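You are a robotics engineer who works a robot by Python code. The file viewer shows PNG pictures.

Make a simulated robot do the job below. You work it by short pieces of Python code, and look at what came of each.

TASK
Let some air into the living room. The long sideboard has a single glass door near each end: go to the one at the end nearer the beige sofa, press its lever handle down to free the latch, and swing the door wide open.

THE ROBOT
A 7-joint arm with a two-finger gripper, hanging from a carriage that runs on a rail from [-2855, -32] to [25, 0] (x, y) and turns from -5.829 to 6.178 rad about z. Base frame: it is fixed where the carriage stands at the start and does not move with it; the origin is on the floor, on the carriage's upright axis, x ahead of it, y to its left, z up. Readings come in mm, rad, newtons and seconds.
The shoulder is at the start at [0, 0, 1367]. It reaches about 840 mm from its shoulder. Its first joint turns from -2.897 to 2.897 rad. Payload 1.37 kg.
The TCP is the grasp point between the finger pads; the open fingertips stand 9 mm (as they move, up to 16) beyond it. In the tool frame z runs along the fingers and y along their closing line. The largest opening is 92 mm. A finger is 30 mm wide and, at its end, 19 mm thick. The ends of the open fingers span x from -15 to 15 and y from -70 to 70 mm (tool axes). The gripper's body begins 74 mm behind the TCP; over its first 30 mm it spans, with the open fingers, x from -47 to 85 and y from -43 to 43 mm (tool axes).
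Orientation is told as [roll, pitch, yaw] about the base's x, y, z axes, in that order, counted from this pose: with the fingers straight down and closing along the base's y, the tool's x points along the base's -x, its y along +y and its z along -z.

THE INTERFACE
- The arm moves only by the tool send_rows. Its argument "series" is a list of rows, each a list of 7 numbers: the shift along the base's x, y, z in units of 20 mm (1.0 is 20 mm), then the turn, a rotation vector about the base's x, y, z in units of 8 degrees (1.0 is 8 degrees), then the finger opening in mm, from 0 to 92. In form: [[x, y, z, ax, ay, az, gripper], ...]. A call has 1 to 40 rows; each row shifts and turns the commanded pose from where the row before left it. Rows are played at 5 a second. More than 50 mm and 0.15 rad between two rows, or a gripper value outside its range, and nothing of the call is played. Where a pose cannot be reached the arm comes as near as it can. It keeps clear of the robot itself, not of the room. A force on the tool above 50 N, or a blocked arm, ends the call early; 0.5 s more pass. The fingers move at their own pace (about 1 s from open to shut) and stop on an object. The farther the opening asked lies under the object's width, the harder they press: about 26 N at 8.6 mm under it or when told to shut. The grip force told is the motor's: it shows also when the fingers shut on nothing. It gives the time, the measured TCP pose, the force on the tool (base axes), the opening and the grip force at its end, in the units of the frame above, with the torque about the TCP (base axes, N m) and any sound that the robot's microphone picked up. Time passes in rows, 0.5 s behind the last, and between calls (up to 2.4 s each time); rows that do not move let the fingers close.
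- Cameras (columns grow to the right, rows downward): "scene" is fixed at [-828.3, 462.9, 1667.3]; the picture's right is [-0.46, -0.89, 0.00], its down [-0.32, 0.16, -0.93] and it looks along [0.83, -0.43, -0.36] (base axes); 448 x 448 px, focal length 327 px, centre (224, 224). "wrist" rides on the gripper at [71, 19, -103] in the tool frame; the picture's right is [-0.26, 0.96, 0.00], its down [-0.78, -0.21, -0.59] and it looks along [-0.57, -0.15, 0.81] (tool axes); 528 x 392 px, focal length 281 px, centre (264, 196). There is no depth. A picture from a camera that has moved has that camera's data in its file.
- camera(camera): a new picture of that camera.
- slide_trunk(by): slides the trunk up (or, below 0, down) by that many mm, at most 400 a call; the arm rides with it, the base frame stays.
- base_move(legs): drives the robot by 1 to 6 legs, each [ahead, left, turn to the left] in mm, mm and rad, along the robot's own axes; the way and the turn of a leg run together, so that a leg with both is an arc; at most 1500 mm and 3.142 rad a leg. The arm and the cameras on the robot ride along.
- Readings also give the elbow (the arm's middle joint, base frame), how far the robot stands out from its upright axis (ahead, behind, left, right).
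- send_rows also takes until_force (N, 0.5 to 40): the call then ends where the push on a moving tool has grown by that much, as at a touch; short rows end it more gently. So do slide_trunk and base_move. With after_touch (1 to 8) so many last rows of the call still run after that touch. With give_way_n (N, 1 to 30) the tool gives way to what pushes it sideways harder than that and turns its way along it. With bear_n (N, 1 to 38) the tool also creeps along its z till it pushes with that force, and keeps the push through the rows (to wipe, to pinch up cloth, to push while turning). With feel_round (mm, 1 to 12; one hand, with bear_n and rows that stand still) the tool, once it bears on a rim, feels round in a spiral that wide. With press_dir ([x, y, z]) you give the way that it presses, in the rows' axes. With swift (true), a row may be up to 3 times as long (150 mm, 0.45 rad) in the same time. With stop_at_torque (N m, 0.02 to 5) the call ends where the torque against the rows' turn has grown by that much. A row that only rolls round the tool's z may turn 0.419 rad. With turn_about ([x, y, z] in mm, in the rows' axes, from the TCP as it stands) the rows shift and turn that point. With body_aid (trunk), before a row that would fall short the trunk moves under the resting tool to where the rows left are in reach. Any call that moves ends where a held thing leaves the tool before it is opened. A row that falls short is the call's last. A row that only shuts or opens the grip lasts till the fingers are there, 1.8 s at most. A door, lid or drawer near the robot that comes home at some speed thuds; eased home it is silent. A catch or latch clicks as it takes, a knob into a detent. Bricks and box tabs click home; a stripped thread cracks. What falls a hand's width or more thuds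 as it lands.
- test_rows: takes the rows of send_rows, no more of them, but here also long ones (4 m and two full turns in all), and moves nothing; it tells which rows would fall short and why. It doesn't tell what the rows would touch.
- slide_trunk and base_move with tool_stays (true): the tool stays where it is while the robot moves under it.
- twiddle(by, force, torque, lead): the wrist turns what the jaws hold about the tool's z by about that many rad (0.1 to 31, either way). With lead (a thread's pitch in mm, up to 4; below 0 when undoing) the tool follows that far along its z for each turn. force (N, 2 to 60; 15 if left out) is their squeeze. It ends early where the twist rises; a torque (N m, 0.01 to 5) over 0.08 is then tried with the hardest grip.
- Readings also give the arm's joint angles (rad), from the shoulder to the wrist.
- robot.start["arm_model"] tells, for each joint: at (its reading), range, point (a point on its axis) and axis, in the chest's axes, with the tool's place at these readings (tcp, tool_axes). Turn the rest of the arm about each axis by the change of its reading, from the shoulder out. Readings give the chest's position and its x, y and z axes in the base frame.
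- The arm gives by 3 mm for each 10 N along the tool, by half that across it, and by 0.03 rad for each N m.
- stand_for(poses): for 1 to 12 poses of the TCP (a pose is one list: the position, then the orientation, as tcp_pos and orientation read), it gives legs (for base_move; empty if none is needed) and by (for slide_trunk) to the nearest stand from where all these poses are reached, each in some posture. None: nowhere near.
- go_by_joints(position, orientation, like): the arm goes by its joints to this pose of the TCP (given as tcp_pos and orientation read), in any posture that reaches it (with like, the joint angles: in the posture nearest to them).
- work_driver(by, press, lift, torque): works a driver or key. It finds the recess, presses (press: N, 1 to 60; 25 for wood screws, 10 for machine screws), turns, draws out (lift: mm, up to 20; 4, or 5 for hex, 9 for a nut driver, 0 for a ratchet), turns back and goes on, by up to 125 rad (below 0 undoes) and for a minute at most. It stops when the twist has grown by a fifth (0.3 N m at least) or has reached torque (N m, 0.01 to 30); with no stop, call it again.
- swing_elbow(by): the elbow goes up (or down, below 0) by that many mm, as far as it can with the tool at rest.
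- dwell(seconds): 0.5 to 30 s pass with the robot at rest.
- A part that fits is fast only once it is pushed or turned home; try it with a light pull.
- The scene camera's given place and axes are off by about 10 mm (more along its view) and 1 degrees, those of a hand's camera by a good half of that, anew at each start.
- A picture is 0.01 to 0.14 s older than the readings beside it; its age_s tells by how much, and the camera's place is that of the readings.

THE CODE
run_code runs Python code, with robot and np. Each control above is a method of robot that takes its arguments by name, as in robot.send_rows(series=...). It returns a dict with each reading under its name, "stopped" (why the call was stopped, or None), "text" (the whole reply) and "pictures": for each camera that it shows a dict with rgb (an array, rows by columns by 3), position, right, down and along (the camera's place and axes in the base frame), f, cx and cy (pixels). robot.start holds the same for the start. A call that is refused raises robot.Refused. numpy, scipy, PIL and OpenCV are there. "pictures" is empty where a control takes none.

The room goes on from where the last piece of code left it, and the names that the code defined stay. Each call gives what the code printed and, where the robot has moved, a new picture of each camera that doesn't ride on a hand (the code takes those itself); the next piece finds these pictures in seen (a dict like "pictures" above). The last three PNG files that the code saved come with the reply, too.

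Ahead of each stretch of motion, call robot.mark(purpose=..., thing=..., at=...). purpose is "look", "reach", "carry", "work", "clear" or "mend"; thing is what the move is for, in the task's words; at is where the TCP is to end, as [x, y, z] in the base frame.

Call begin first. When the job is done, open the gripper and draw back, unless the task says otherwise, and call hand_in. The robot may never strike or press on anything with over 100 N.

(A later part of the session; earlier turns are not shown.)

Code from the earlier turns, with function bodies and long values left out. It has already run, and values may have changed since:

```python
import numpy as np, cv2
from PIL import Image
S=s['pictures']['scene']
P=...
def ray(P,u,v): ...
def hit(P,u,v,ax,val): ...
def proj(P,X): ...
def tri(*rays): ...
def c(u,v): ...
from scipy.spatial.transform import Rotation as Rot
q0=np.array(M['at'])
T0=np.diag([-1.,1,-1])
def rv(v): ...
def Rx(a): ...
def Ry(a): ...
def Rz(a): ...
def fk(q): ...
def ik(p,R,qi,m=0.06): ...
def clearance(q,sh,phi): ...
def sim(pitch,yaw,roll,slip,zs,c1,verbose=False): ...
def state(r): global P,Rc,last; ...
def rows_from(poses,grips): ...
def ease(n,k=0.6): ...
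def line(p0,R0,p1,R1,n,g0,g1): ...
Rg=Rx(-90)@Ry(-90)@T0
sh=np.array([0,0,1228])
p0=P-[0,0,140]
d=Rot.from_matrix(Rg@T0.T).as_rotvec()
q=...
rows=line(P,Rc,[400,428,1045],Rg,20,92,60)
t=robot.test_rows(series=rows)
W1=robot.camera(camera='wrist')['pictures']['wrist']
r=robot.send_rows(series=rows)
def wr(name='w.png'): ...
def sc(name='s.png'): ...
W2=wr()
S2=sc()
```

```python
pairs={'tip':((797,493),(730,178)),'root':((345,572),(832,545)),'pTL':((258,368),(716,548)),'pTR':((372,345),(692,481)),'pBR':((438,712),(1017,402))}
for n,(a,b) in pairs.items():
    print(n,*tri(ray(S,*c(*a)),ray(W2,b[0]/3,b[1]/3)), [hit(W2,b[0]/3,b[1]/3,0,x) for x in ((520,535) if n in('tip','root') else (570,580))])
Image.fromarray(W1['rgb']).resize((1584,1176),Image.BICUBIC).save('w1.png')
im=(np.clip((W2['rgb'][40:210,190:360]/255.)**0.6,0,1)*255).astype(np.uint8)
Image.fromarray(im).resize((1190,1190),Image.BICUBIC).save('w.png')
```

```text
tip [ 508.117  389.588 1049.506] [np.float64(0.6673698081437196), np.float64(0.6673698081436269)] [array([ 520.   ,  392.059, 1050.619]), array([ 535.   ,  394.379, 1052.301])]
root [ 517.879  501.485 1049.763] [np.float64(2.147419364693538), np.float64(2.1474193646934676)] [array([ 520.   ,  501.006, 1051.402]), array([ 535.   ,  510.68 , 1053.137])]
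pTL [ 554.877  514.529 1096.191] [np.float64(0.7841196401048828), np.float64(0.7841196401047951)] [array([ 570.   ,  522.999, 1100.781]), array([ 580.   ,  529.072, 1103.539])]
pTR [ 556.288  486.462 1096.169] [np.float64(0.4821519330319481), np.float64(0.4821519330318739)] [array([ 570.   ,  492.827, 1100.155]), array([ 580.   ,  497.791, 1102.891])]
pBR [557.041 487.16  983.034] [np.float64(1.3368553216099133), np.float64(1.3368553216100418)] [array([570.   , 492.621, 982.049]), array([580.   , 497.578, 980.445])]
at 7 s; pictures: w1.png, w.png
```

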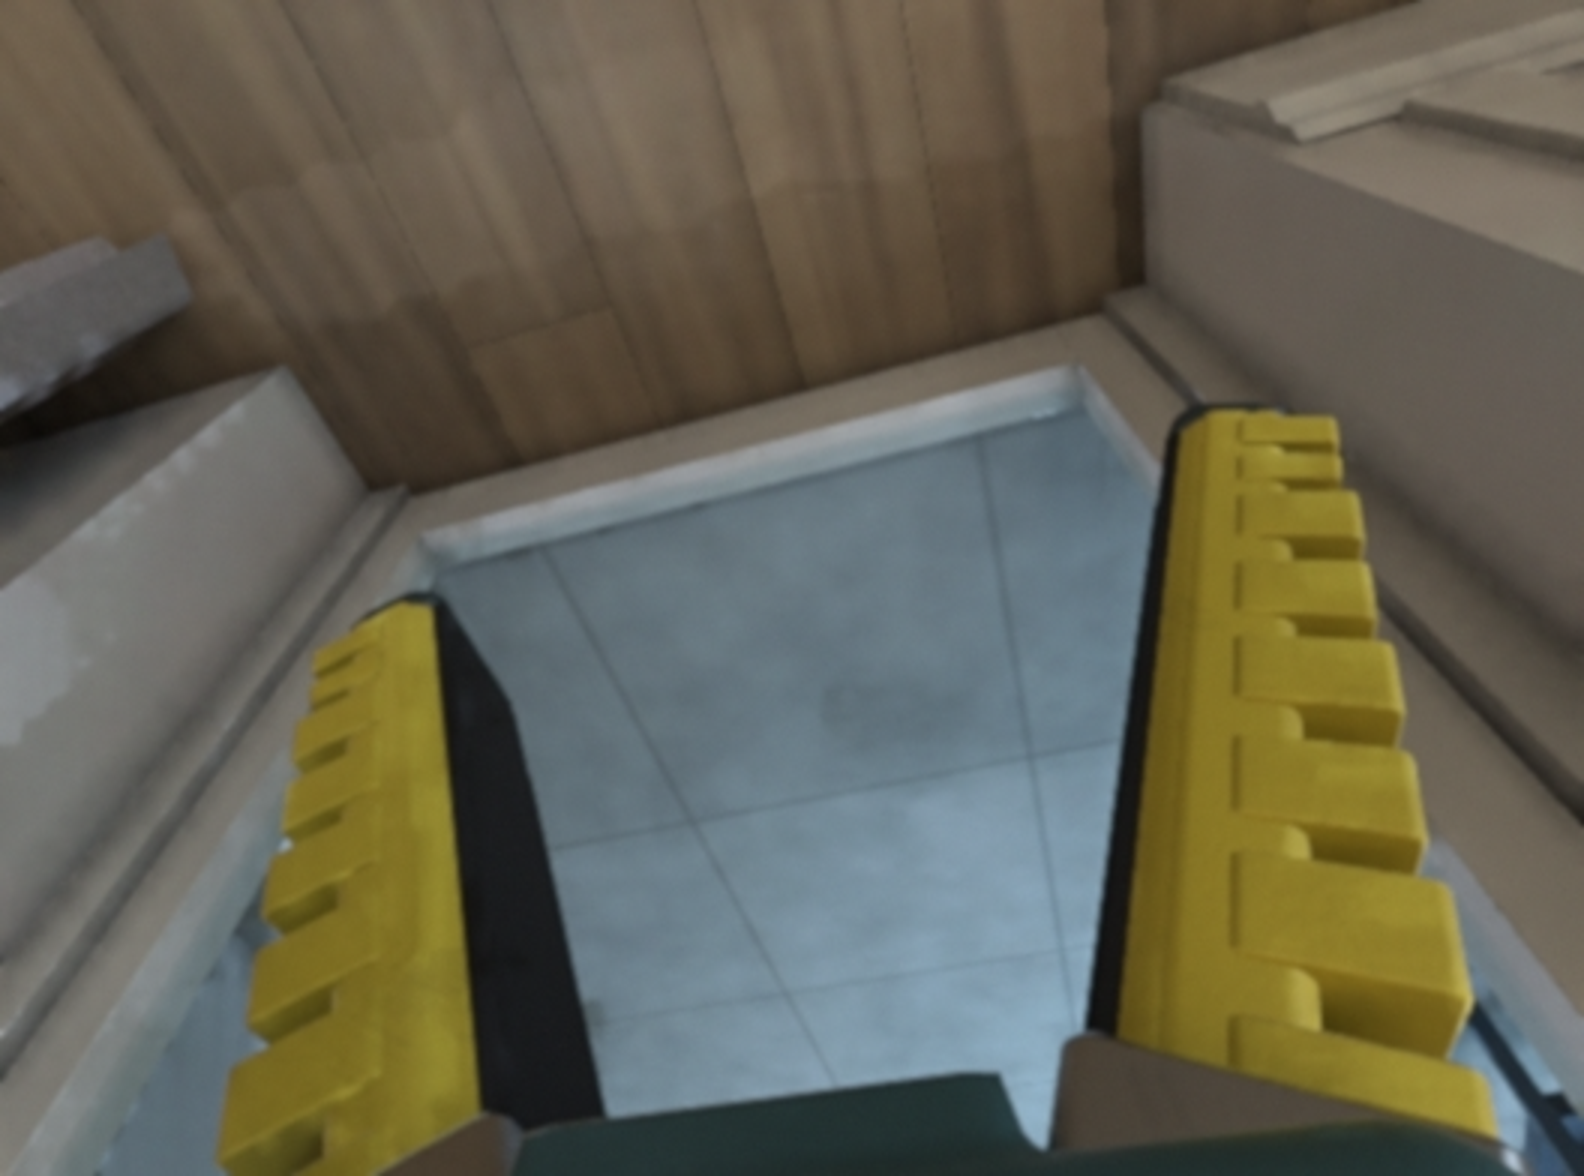

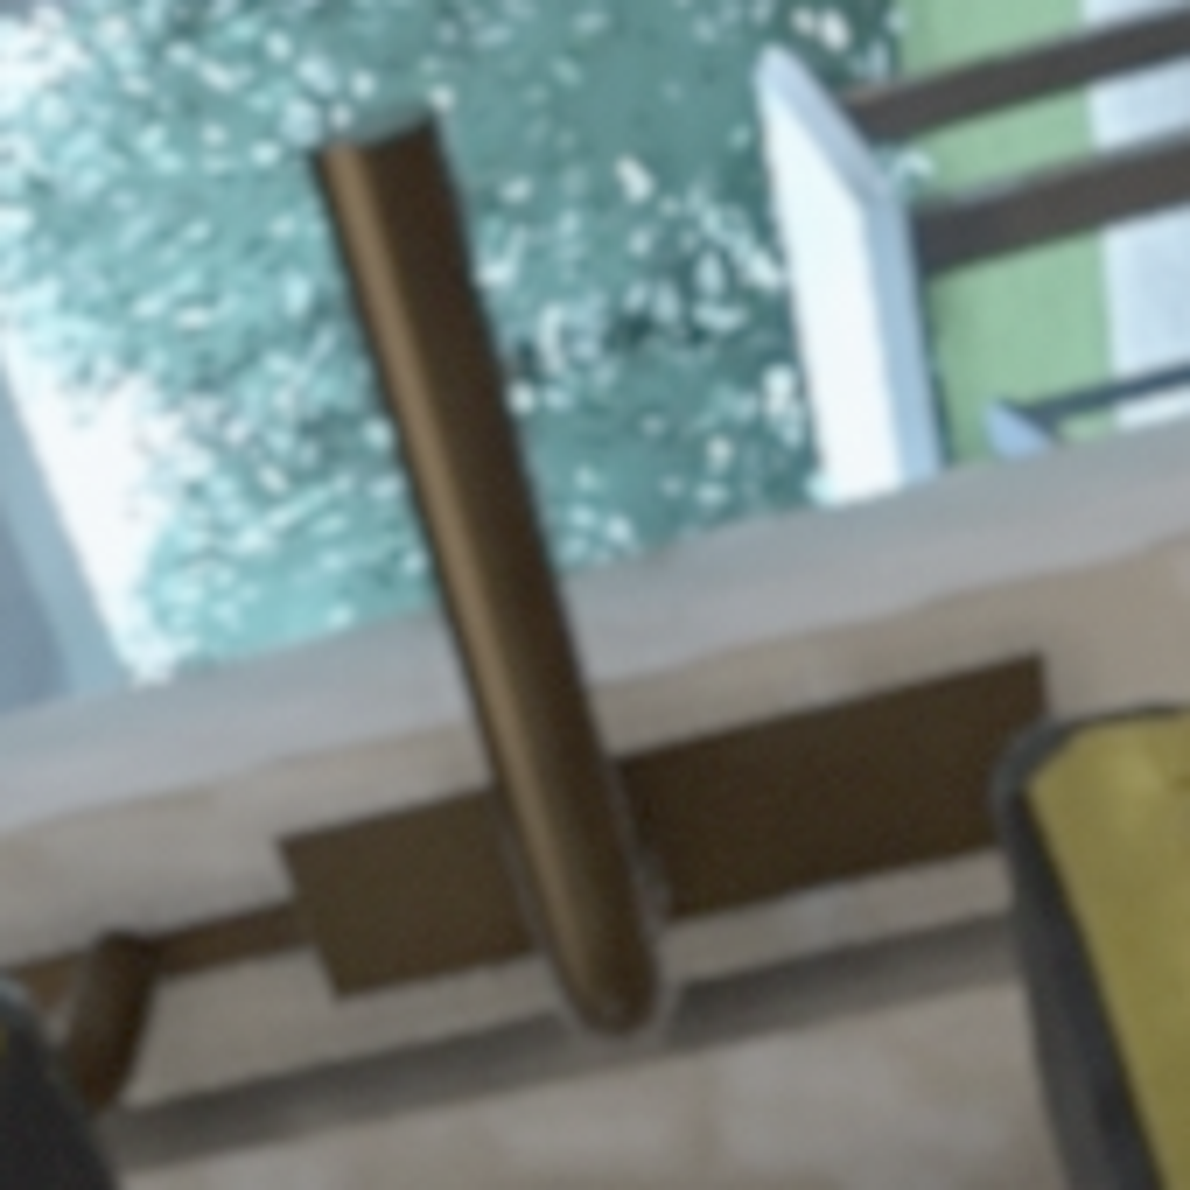

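```python
robot.mark(purpose='reach',thing='lever handle of the glass door',at=[485,428,1050])
r=robot.send_rows(series=line(P,Rc,[485,428,1050],Rg,5,60,48));state(r);print(r['text'])
W3=wr()
print({k:v for k,v in W3.items() if k!='rgb'})
```

```text
t: 8.6
tcp_pos: [485.2, 427.4, 1048.8]
orientation: [-1.565, -0.001, 1.57]
force: [0.1, 0.4, 0.1]
moment: [0.0, 0.0, 0.0]
width: 48.3
gripper_force: 2.0
joint angles: [-1.018, 0.353, 0.771, 0.377, -1.607, -1.019, 0.079]
elbow: [110.2, 178.8, 1045.4]
joints allow a turn about the tool's z of: [2.967, -3.142]
trunk travel left (down, up): [-266.0, 394.0]
robot x, y, heading: [4.9, 0.3, 0.002]
stands out: [502.0, 94.0, 475.0, 131.0]
chest position: [-0.9, -0.3, 1228.4]
chest axes: [[1.0, 0.0, 0.0], [0.0, 1.0, -0.0001], [0.0, 0.0001, 1.0]]
{'position': array([ 381.3,  355.9, 1030.6]), 'right': array([-0.004,  0.264, -0.965]), 'down': array([-0.587,  0.78 ,  0.216]), 'along': array([0.809, 0.567, 0.151]), 'f': 280.9, 'cx': 264.0, 'cy': 196.0, 'age_s': 0.048}
at 9 s; pictures: scene, w.png
```

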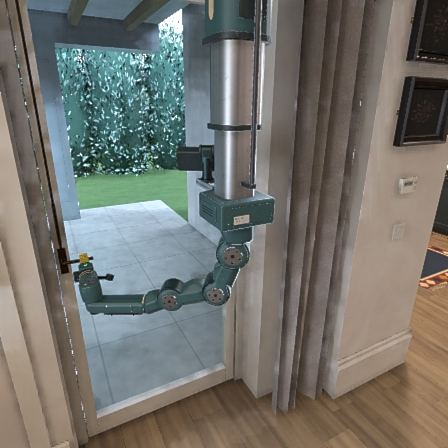

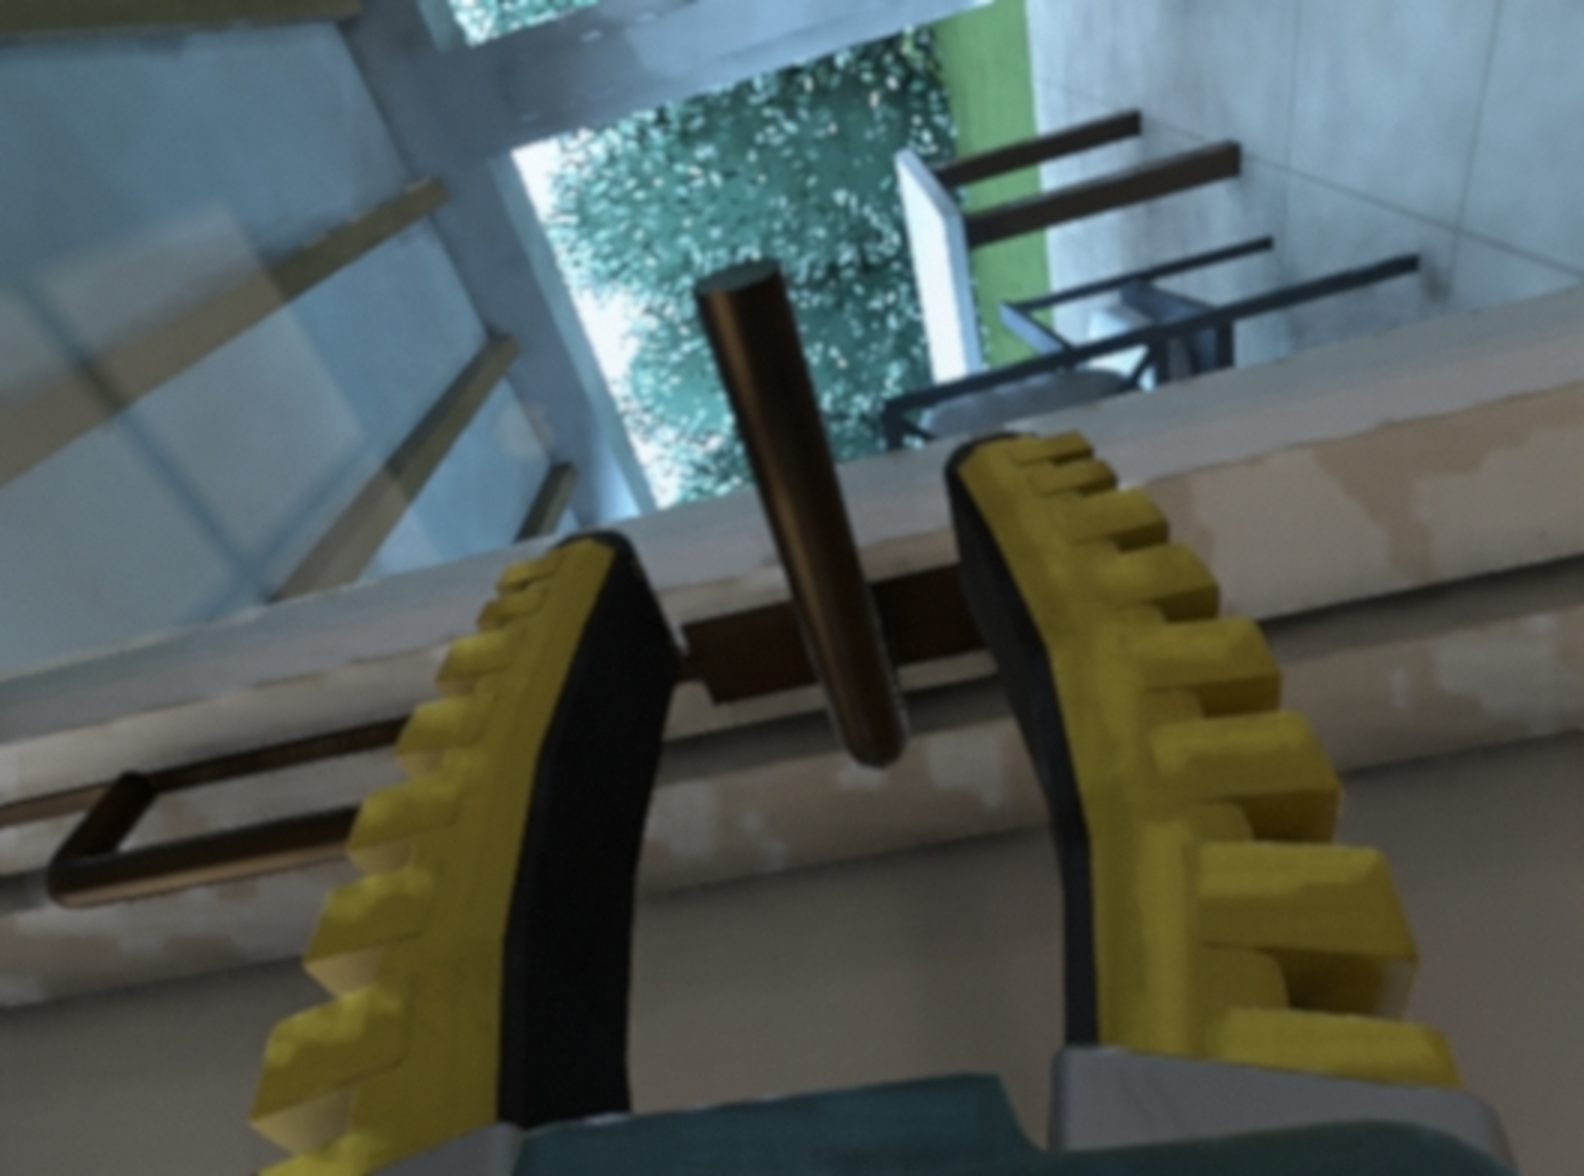

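```python
pairs={'tip':((730,173),(736,277)),'root':((830,543),(876,742)),'pTL':((716,548),(716,703)),'pTR':((690,481),(683,627)),'Dtop':((213,675),(75,880))}
for n,(a,b) in pairs.items():
    print(n,*tri(ray(W2,a[0]/3,a[1]/3),ray(W3,b[0]/3,b[1]/3)))
for n,(u,v) in dict(doorL=(1104,314),doorR=(412,494),frameR0=(404,485),frameR=(370,491),recessR=(283,366),frameL0=(1104,297),frameL=(1146,286),curt=(190,297)).items():
    print('w',n,hit(W1,u/3,v/3,2,0))
print(proj(W3,P)*3, proj(W3,P+[14,-15,24])*3,proj(W3,P+[14,-15,-24])*3)
```

```text
tip [ 519.949  391.133 1049.618] [np.float64(0.6750117754071647), np.float64(0.675011775407179)]
root [ 516.701  497.98  1050.157] [np.float64(1.2815254777144671), np.float64(1.2815254777144116)]
pTL [ 567.674  521.738 1099.575] [np.float64(0.5820055752419198), np.float64(0.5820055752418785)]
pTR [ 569.843  492.778 1100.171] [np.float64(0.6809218811481111), np.float64(0.6809218811483277)]
Dtop [ 529.208  504.093 1285.056] [np.float64(0.7384400135651508), np.float64(0.7384400135652495)]
w doorL [581.054 531.41    0.   ]
w doorR [ 584.777 -354.524    0.   ]
w frameR0 [ 570.066 -357.606    0.   ]
w frameR [ 566.398 -405.049    0.   ]
w recessR [ 388.961 -411.975    0.   ]
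w frameL0 [561.378 532.38    0.   ]
w frameL [561.245 578.517   0.   ]
w curt [ 290.9   -464.256    0.   ]
[797.576 579.483] [626.301 487.091] [924.997 412.354]
at 9 s; pictures: none, as the robot has not moved
```

```python
robot.mark(purpose='reach',thing='lever handle of the glass door',at=[524,426,1050])
rows=line(P,Rc,[524,426,1050],Rg,4,48,36)+[[0,0,0,0,0,0,0],[0,0,0,0,0,0,0]]
r=robot.send_rows(series=rows);state(r);print(r['text'])
W4=wr()
```

```text
t: 10.6
tcp_pos: [523.8, 424.4, 1050.3]
orientation: [-1.576, 0.002, 1.571]
force: [-0.5, 0.1, -0.4]
mean force: [-1.16, 0.17, -0.06]
moment: [-0.03, -0.01, 0.05]
width: 10.3
gripper_force: 27.4
joint angles: [-0.946, 0.478, 0.661, 0.318, -1.66, -0.951, 0.141]
elbow: [133.1, 187.1, 1054.1]
joints allow a turn about the tool's z of: [2.967, -3.142]
trunk travel left (down, up): [-266.0, 394.0]
robot x, y, heading: [4.9, 0.3, 0.002]
stands out: [540.0, 94.0, 472.0, 131.0]
chest position: [-1.0, -0.2, 1228.4]
chest axes: [[1.0, 0.0, -0.0001], [0.0, 1.0, 0.0], [0.0001, 0.0, 1.0]]
at 11 s; pictures: scene, w.png
```

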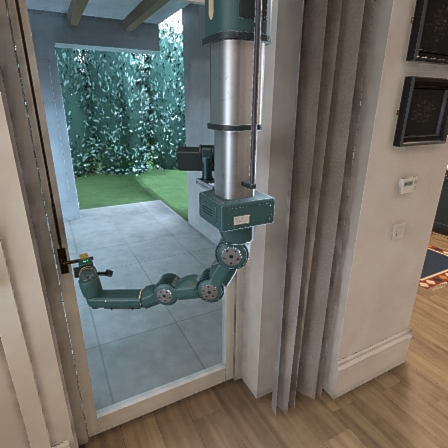

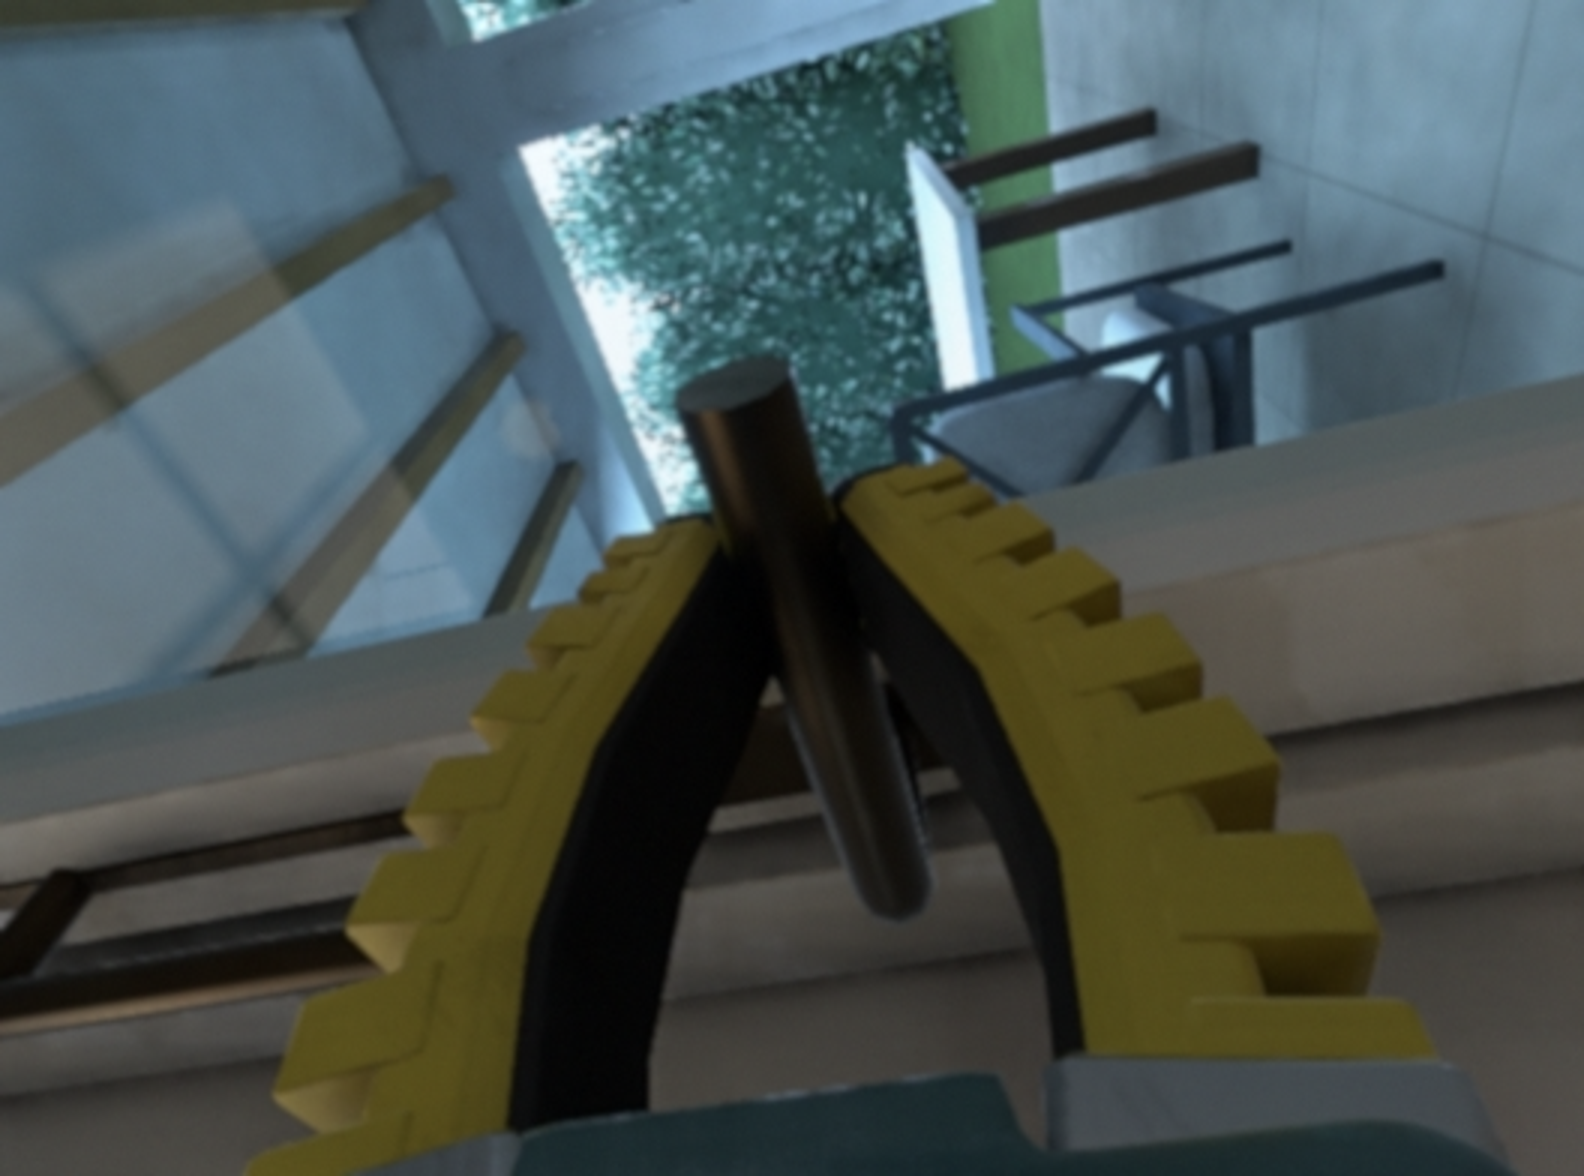

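```python
G0=P.copy();R0=Rc.copy();PV=np.array([G0[0],503.,1050.])
def lev(a): return PV+Rx(a)@(G0-PV),Rx(a)@R0
poses=[lev(a) for a in np.linspace(0,42,13)]
rows=rows_from(poses,[0]*12)
print(robot.test_rows(series=rows)['text'])
robot.mark(purpose='work',thing='lever handle of the glass door',at=[float(v) for v in poses[-1][0]])
r=robot.send_rows(series=rows,until_force=22);state(r);print(r['text'])
print(np.degrees(Rot.from_matrix(Rc@R0.T).as_rotvec()))
W5=wr()
```

```text
every row is in reach
t: 13.4
tcp_pos: [522.2, 444.1, 999.6]
orientation: [-1.584, -0.721, 1.57]
force: [-3.9, -7.4, 4.0]
moment: [-0.32, -0.01, -0.06]
width: 12.2
gripper_force: 26.7
joint angles: [-0.956, 0.716, 0.264, 0.319, -1.765, -0.993, 1.052]
elbow: [143.0, 202.6, 1053.9]
joints allow a turn about the tool's z of: [1.92, -4.189]
trunk travel left (down, up): [-266.0, 394.0]
robot x, y, heading: [4.9, 0.3, 0.002]
stands out: [540.0, 94.0, 491.0, 131.0]
chest position: [0.8, -0.1, 1228.9]
chest axes: [[1.0, -0.0002, -0.0002], [0.0002, 1.0, -0.0009], [0.0002, 0.0009, 1.0]]
heard: thud
[41.425 -0.451 -0.22 ]
at 13 s; pictures: scene, w.png
```

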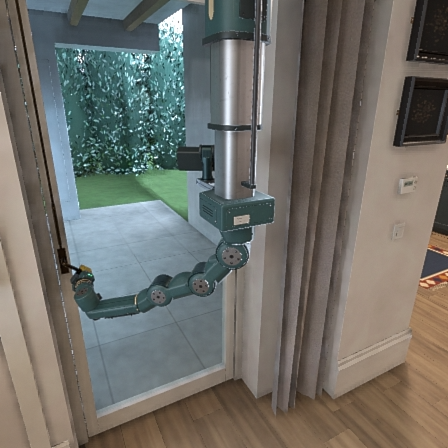

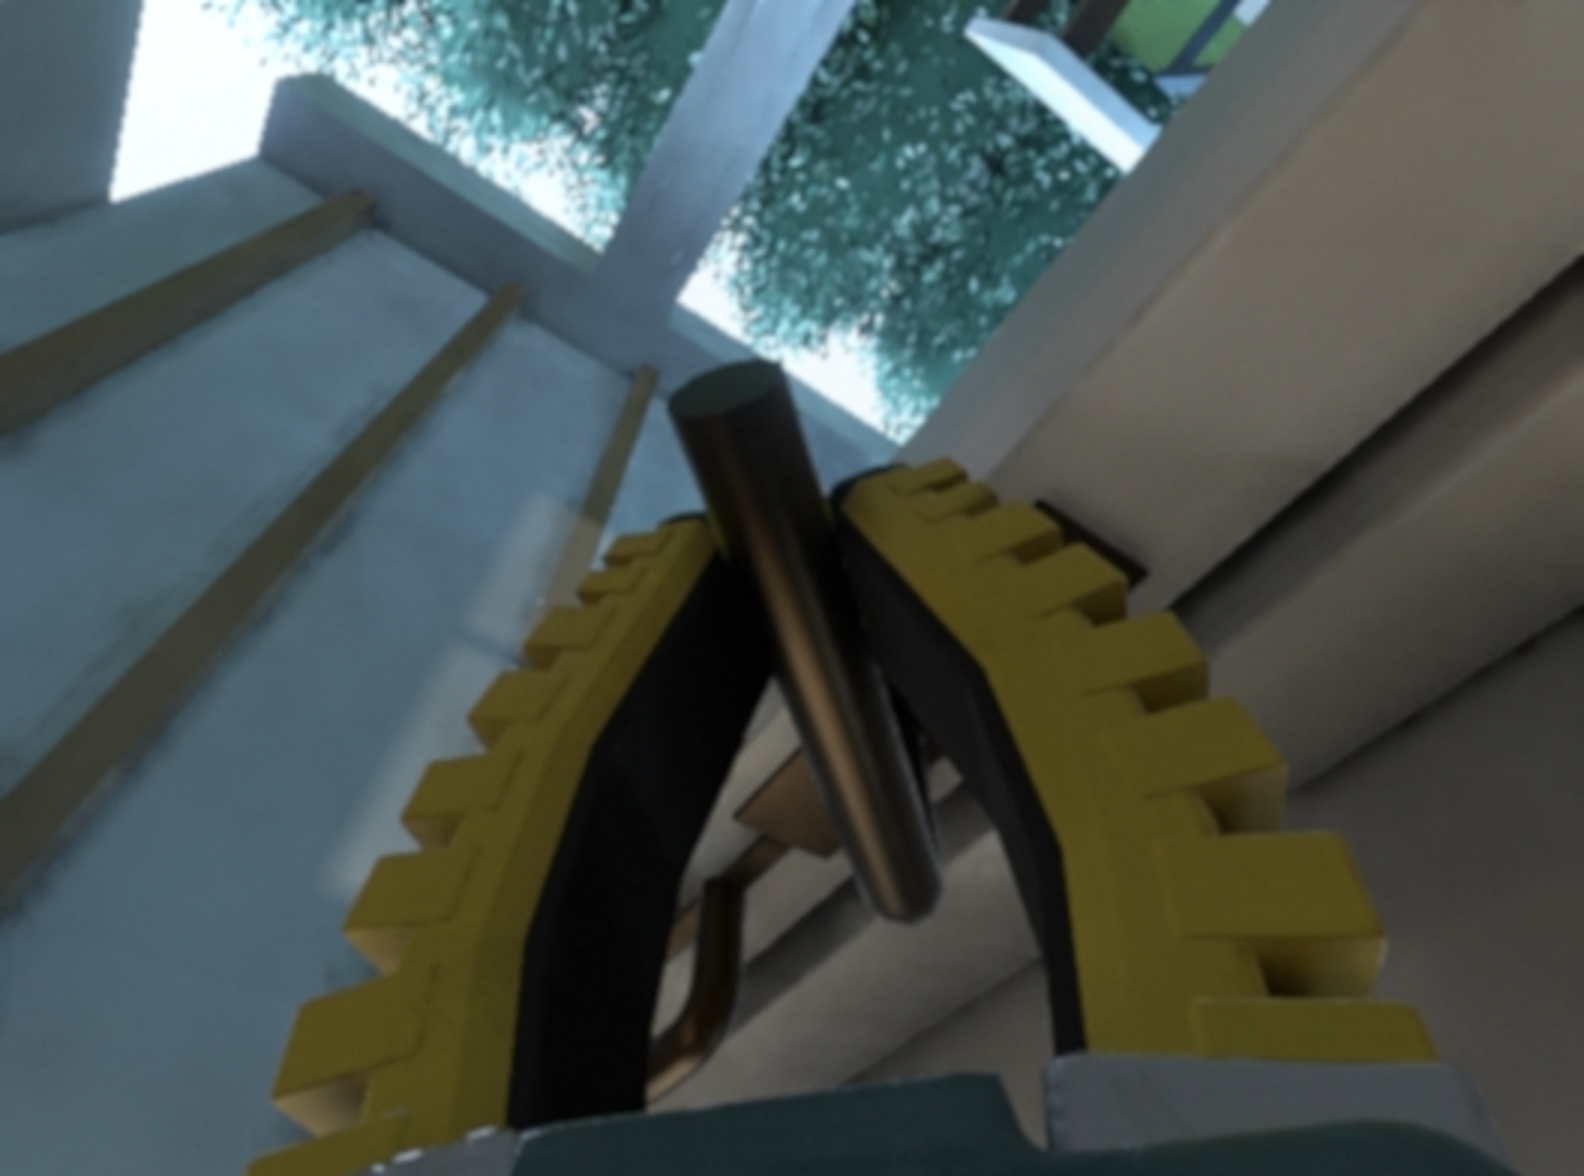

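```python
H=np.array([582.,-345,0])
def pose(phi,a,slip=0):
    p,R=lev(a);return H+Rz(phi)@(p-H),Rz(phi-slip)@R
poses=[pose(f,42) for f in np.linspace(0,4,7)]
robot.mark(purpose='work',thing='glass door',at=[float(v) for v in poses[-1][0]])
r=robot.send_rows(series=rows_from(poses,[0]*6),until_force=26);state(r);print(r['text']);print(poses[-1][0])
W6=wr();S6=sc()
```

```text
t: 16.0
tcp_pos: [470.0, 437.8, 999.2]
orientation: [-1.581, -0.732, 1.639]
force: [0.0, -6.1, 4.2]
moment: [-0.45, -0.03, -0.05]
width: 11.2
gripper_force: 27.6
joint angles: [-1.03, 0.386, 0.48, 0.571, -1.672, -0.977, 0.897]
elbow: [104.2, 173.3, 1014.2]
joints allow a turn about the tool's z of: [2.094, -4.014]
trunk travel left (down, up): [-266.0, 394.0]
robot x, y, heading: [4.9, 0.3, 0.002]
stands out: [488.0, 94.0, 479.0, 131.0]
chest position: [0.6, -1.4, 1231.6]
chest axes: [[1.0, 0.0, 0.0002], [0.0, 1.0, -0.0006], [-0.0002, 0.0006, 1.0]]
[468.877 438.405 997.629]
at 16 s; pictures: scene, w.png, s.png
```

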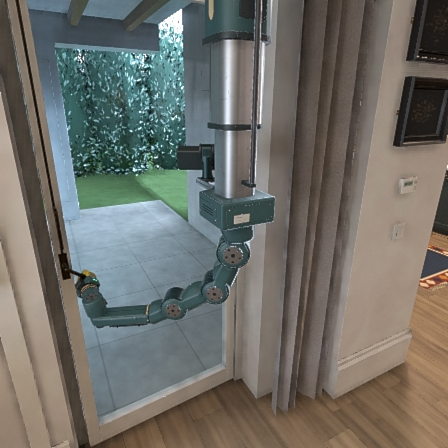

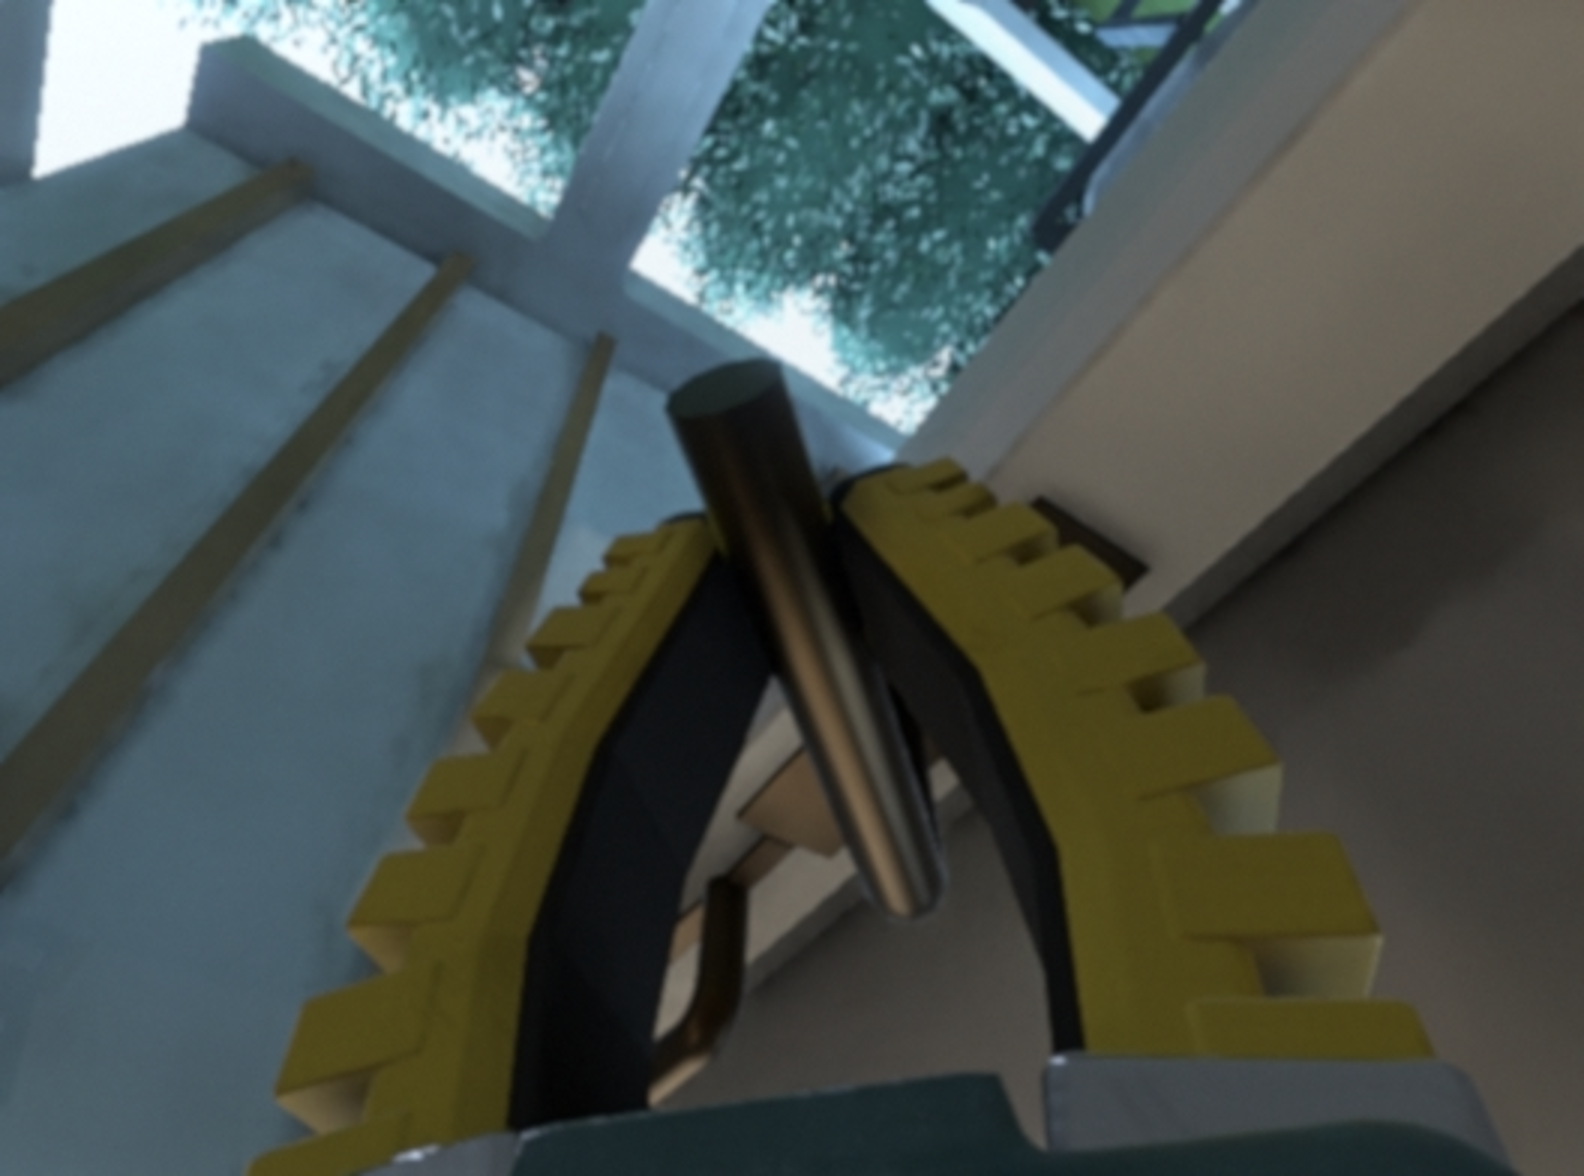

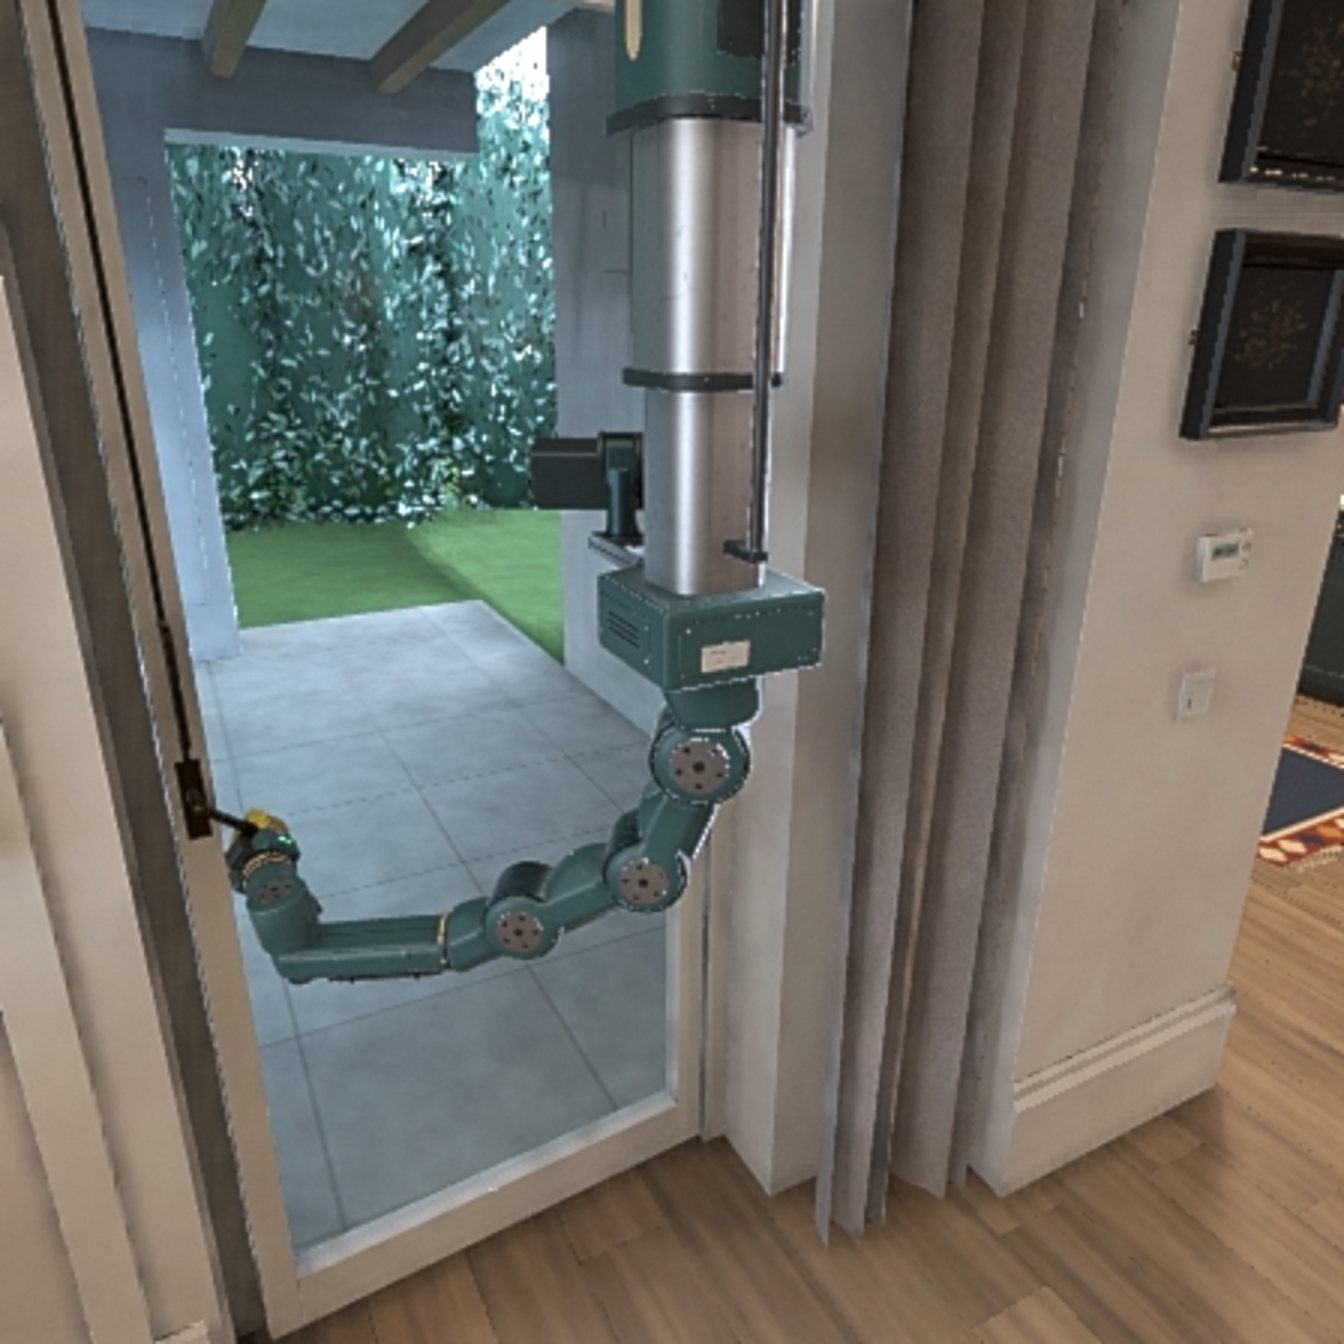

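```python
ts=ease(14)
poses=[pose(4+11*t,42*(1-np.clip((t-0.1)/0.9,0,1))) for t in ts]
rows=rows_from(poses,[0]*14)
print(robot.test_rows(series=rows)['text'])
robot.mark(purpose='work',thing='glass door',at=[float(v) for v in poses[-1][0]])
r=robot.send_rows(series=rows);state(r);print(r['text']);print(poses[-1][0], 'door-frame force',Rz(15).T@r['force'])
W7=wr()
```

```text
every row is in reach
t: 19.1
tcp_pos: [326.9, 384.2, 1049.3]
orientation: [-1.574, -0.004, 1.831]
force: [2.1, -3.8, 0.0]
moment: [-0.02, -0.04, 0.03]
width: 10.9
gripper_force: 26.5
joint angles: [-1.257, -0.379, 1.0, 1.105, -1.477, -1.004, -0.178]
elbow: [20.1, 58.5, 981.0]
joints allow a turn about the tool's z of: [3.316, -2.967]
trunk travel left (down, up): [-266.0, 394.0]
robot x, y, heading: [4.9, 0.3, 0.002]
stands out: [347.0, 94.0, 407.0, 135.0]
chest position: [0.6, -1.3, 1231.5]
chest axes: [[1.0, 0.0, 0.0001], [0.0, 1.0, -0.0006], [-0.0001, 0.0006, 1.0]]
[ 326.648  383.12  1050.3  ] door-frame force [ 1.045 -4.214  0.   ]
at 19 s; pictures: scene, w.png
```

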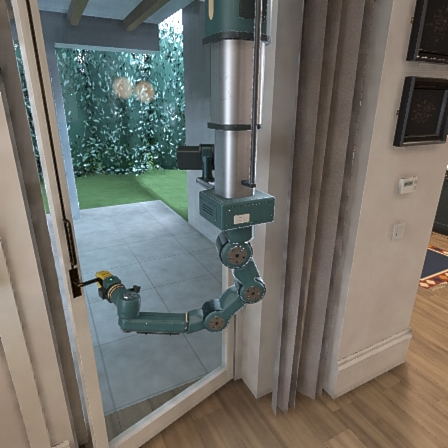

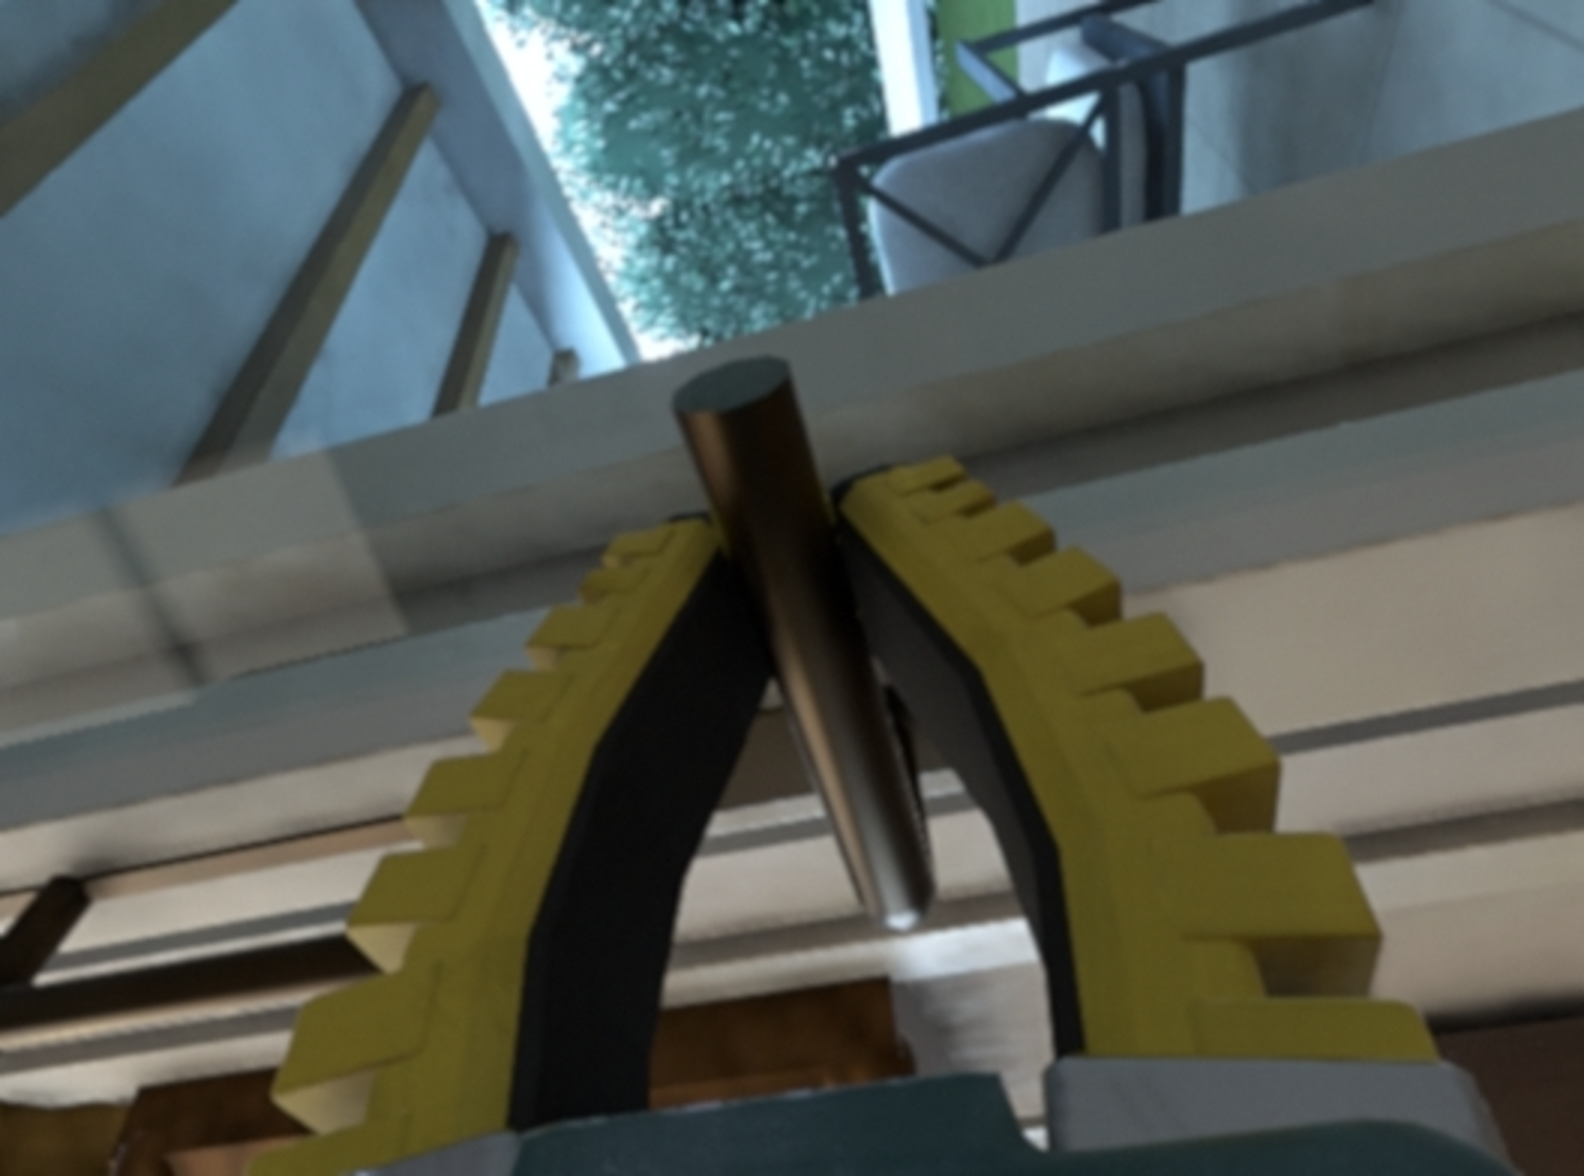

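```python
def shifted(o_d,dz): return o_d[0]+[0,0,dz],o_d[1]
for a,b in (((524,320),(529,444)),((529,391),(533,510)),((586,425),(589,540))):
    print(tri(ray(S,a[0]/3,a[1]/3),shifted(ray(S,b[0]/3,b[1]/3),140)))
Image.fromarray(np.hstack([S['rgb'][90:200,165:235],S2['rgb'][90:200,165:235]])).resize((1400,1100),Image.BICUBIC).save('s.png')
```

```text
(array([ 315.184,   67.691, 1642.758]), [np.float64(0.7584675091169705), np.float64(0.7584675091170416)])
(array([ 306.424,   69.458, 1564.826]), [np.float64(1.1868546316943152), np.float64(1.186854631694248)])
(array([ 288.567,    5.423, 1524.434]), [np.float64(0.31723221131445273), np.float64(0.3172322113144573)])
at 19 s; pictures: s.png
```

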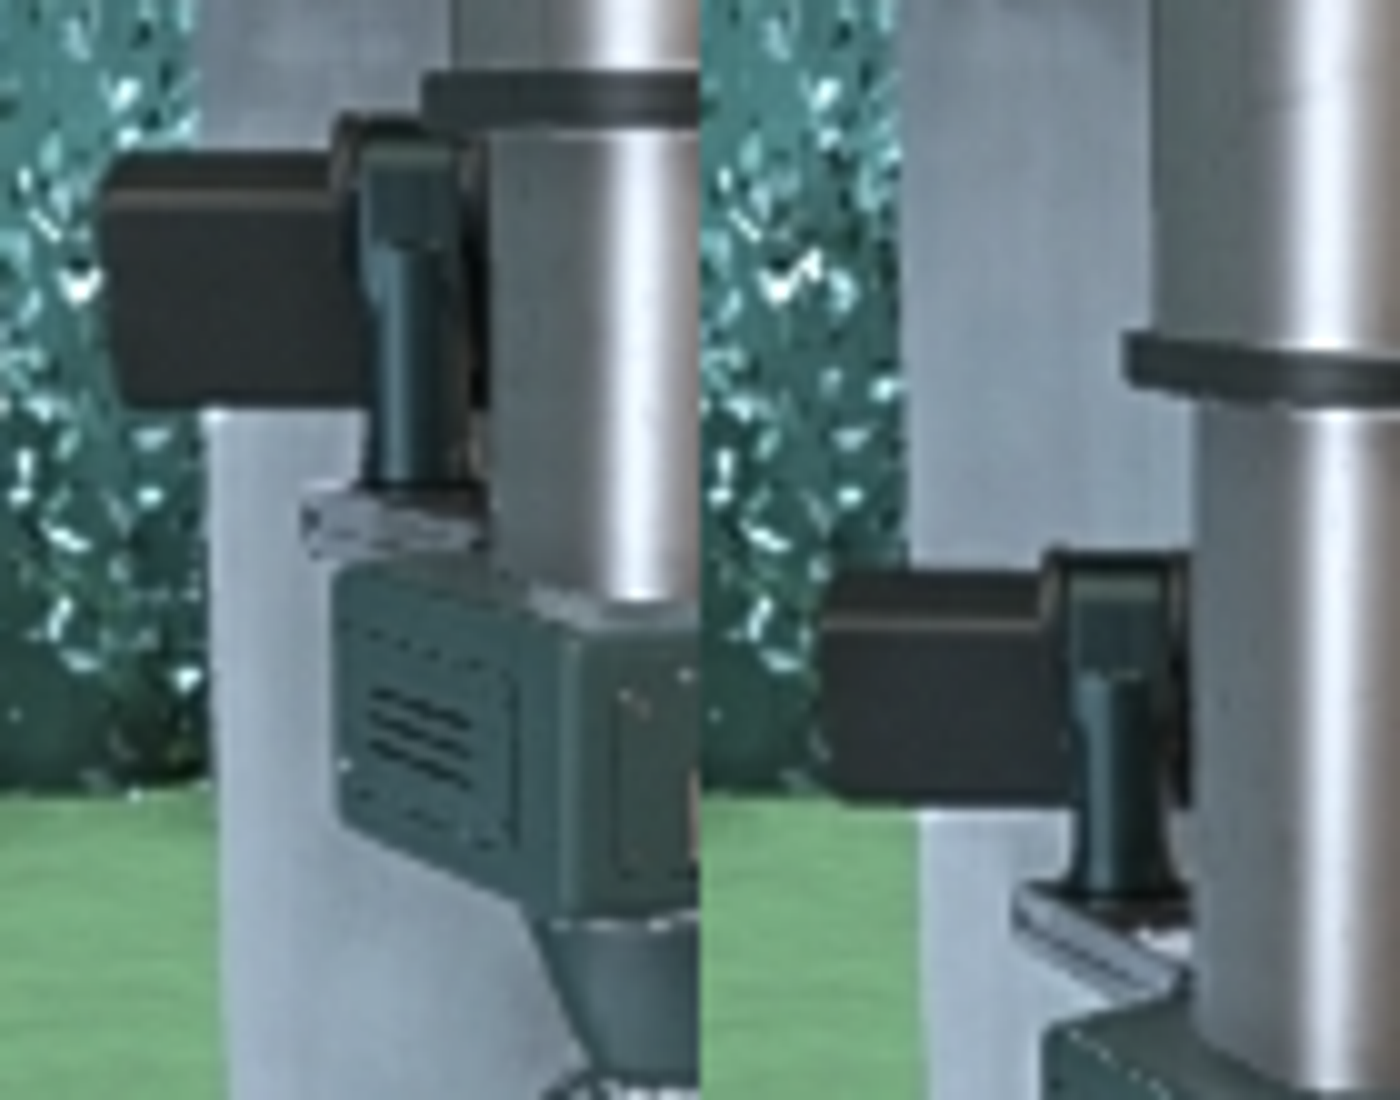

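```python
robot.mark(purpose='work',thing='glass door',at=[float(v) for v in P])
r=robot.base_move(legs=[[-320,-3,0]],tool_stays=True);state(r);print(r['text']);print('door-frame force',Rz(15).T@r['force'])
W8=wr()
```

```text
t: 26.0
tcp_pos: [326.4, 383.3, 1050.3]
orientation: [-1.577, -0.004, 1.826]
force: [2.7, -7.1, 0.2]
moment: [-0.07, -0.03, -0.04]
width: 10.5
gripper_force: 27.2
joint angles: [-0.621, 0.724, 0.244, 0.503, -1.834, -0.382, 0.284]
elbow: [-117.7, 143.8, 1053.9]
trunk travel left (down, up): [-270.0, 390.0]
robot x, y, heading: [-322.4, -3.6, 0.003]
stands out: [669.0, 94.0, 408.0, 131.0]
chest position: [-322.0, -4.2, 1231.4]
chest axes: [[1.0, 0.0041, 0.0003], [-0.0041, 1.0, -0.001], [-0.0003, 0.001, 1.0]]
door-frame force [ 0.77  -7.557  0.2  ]
at 26 s; pictures: scene, w.png
```

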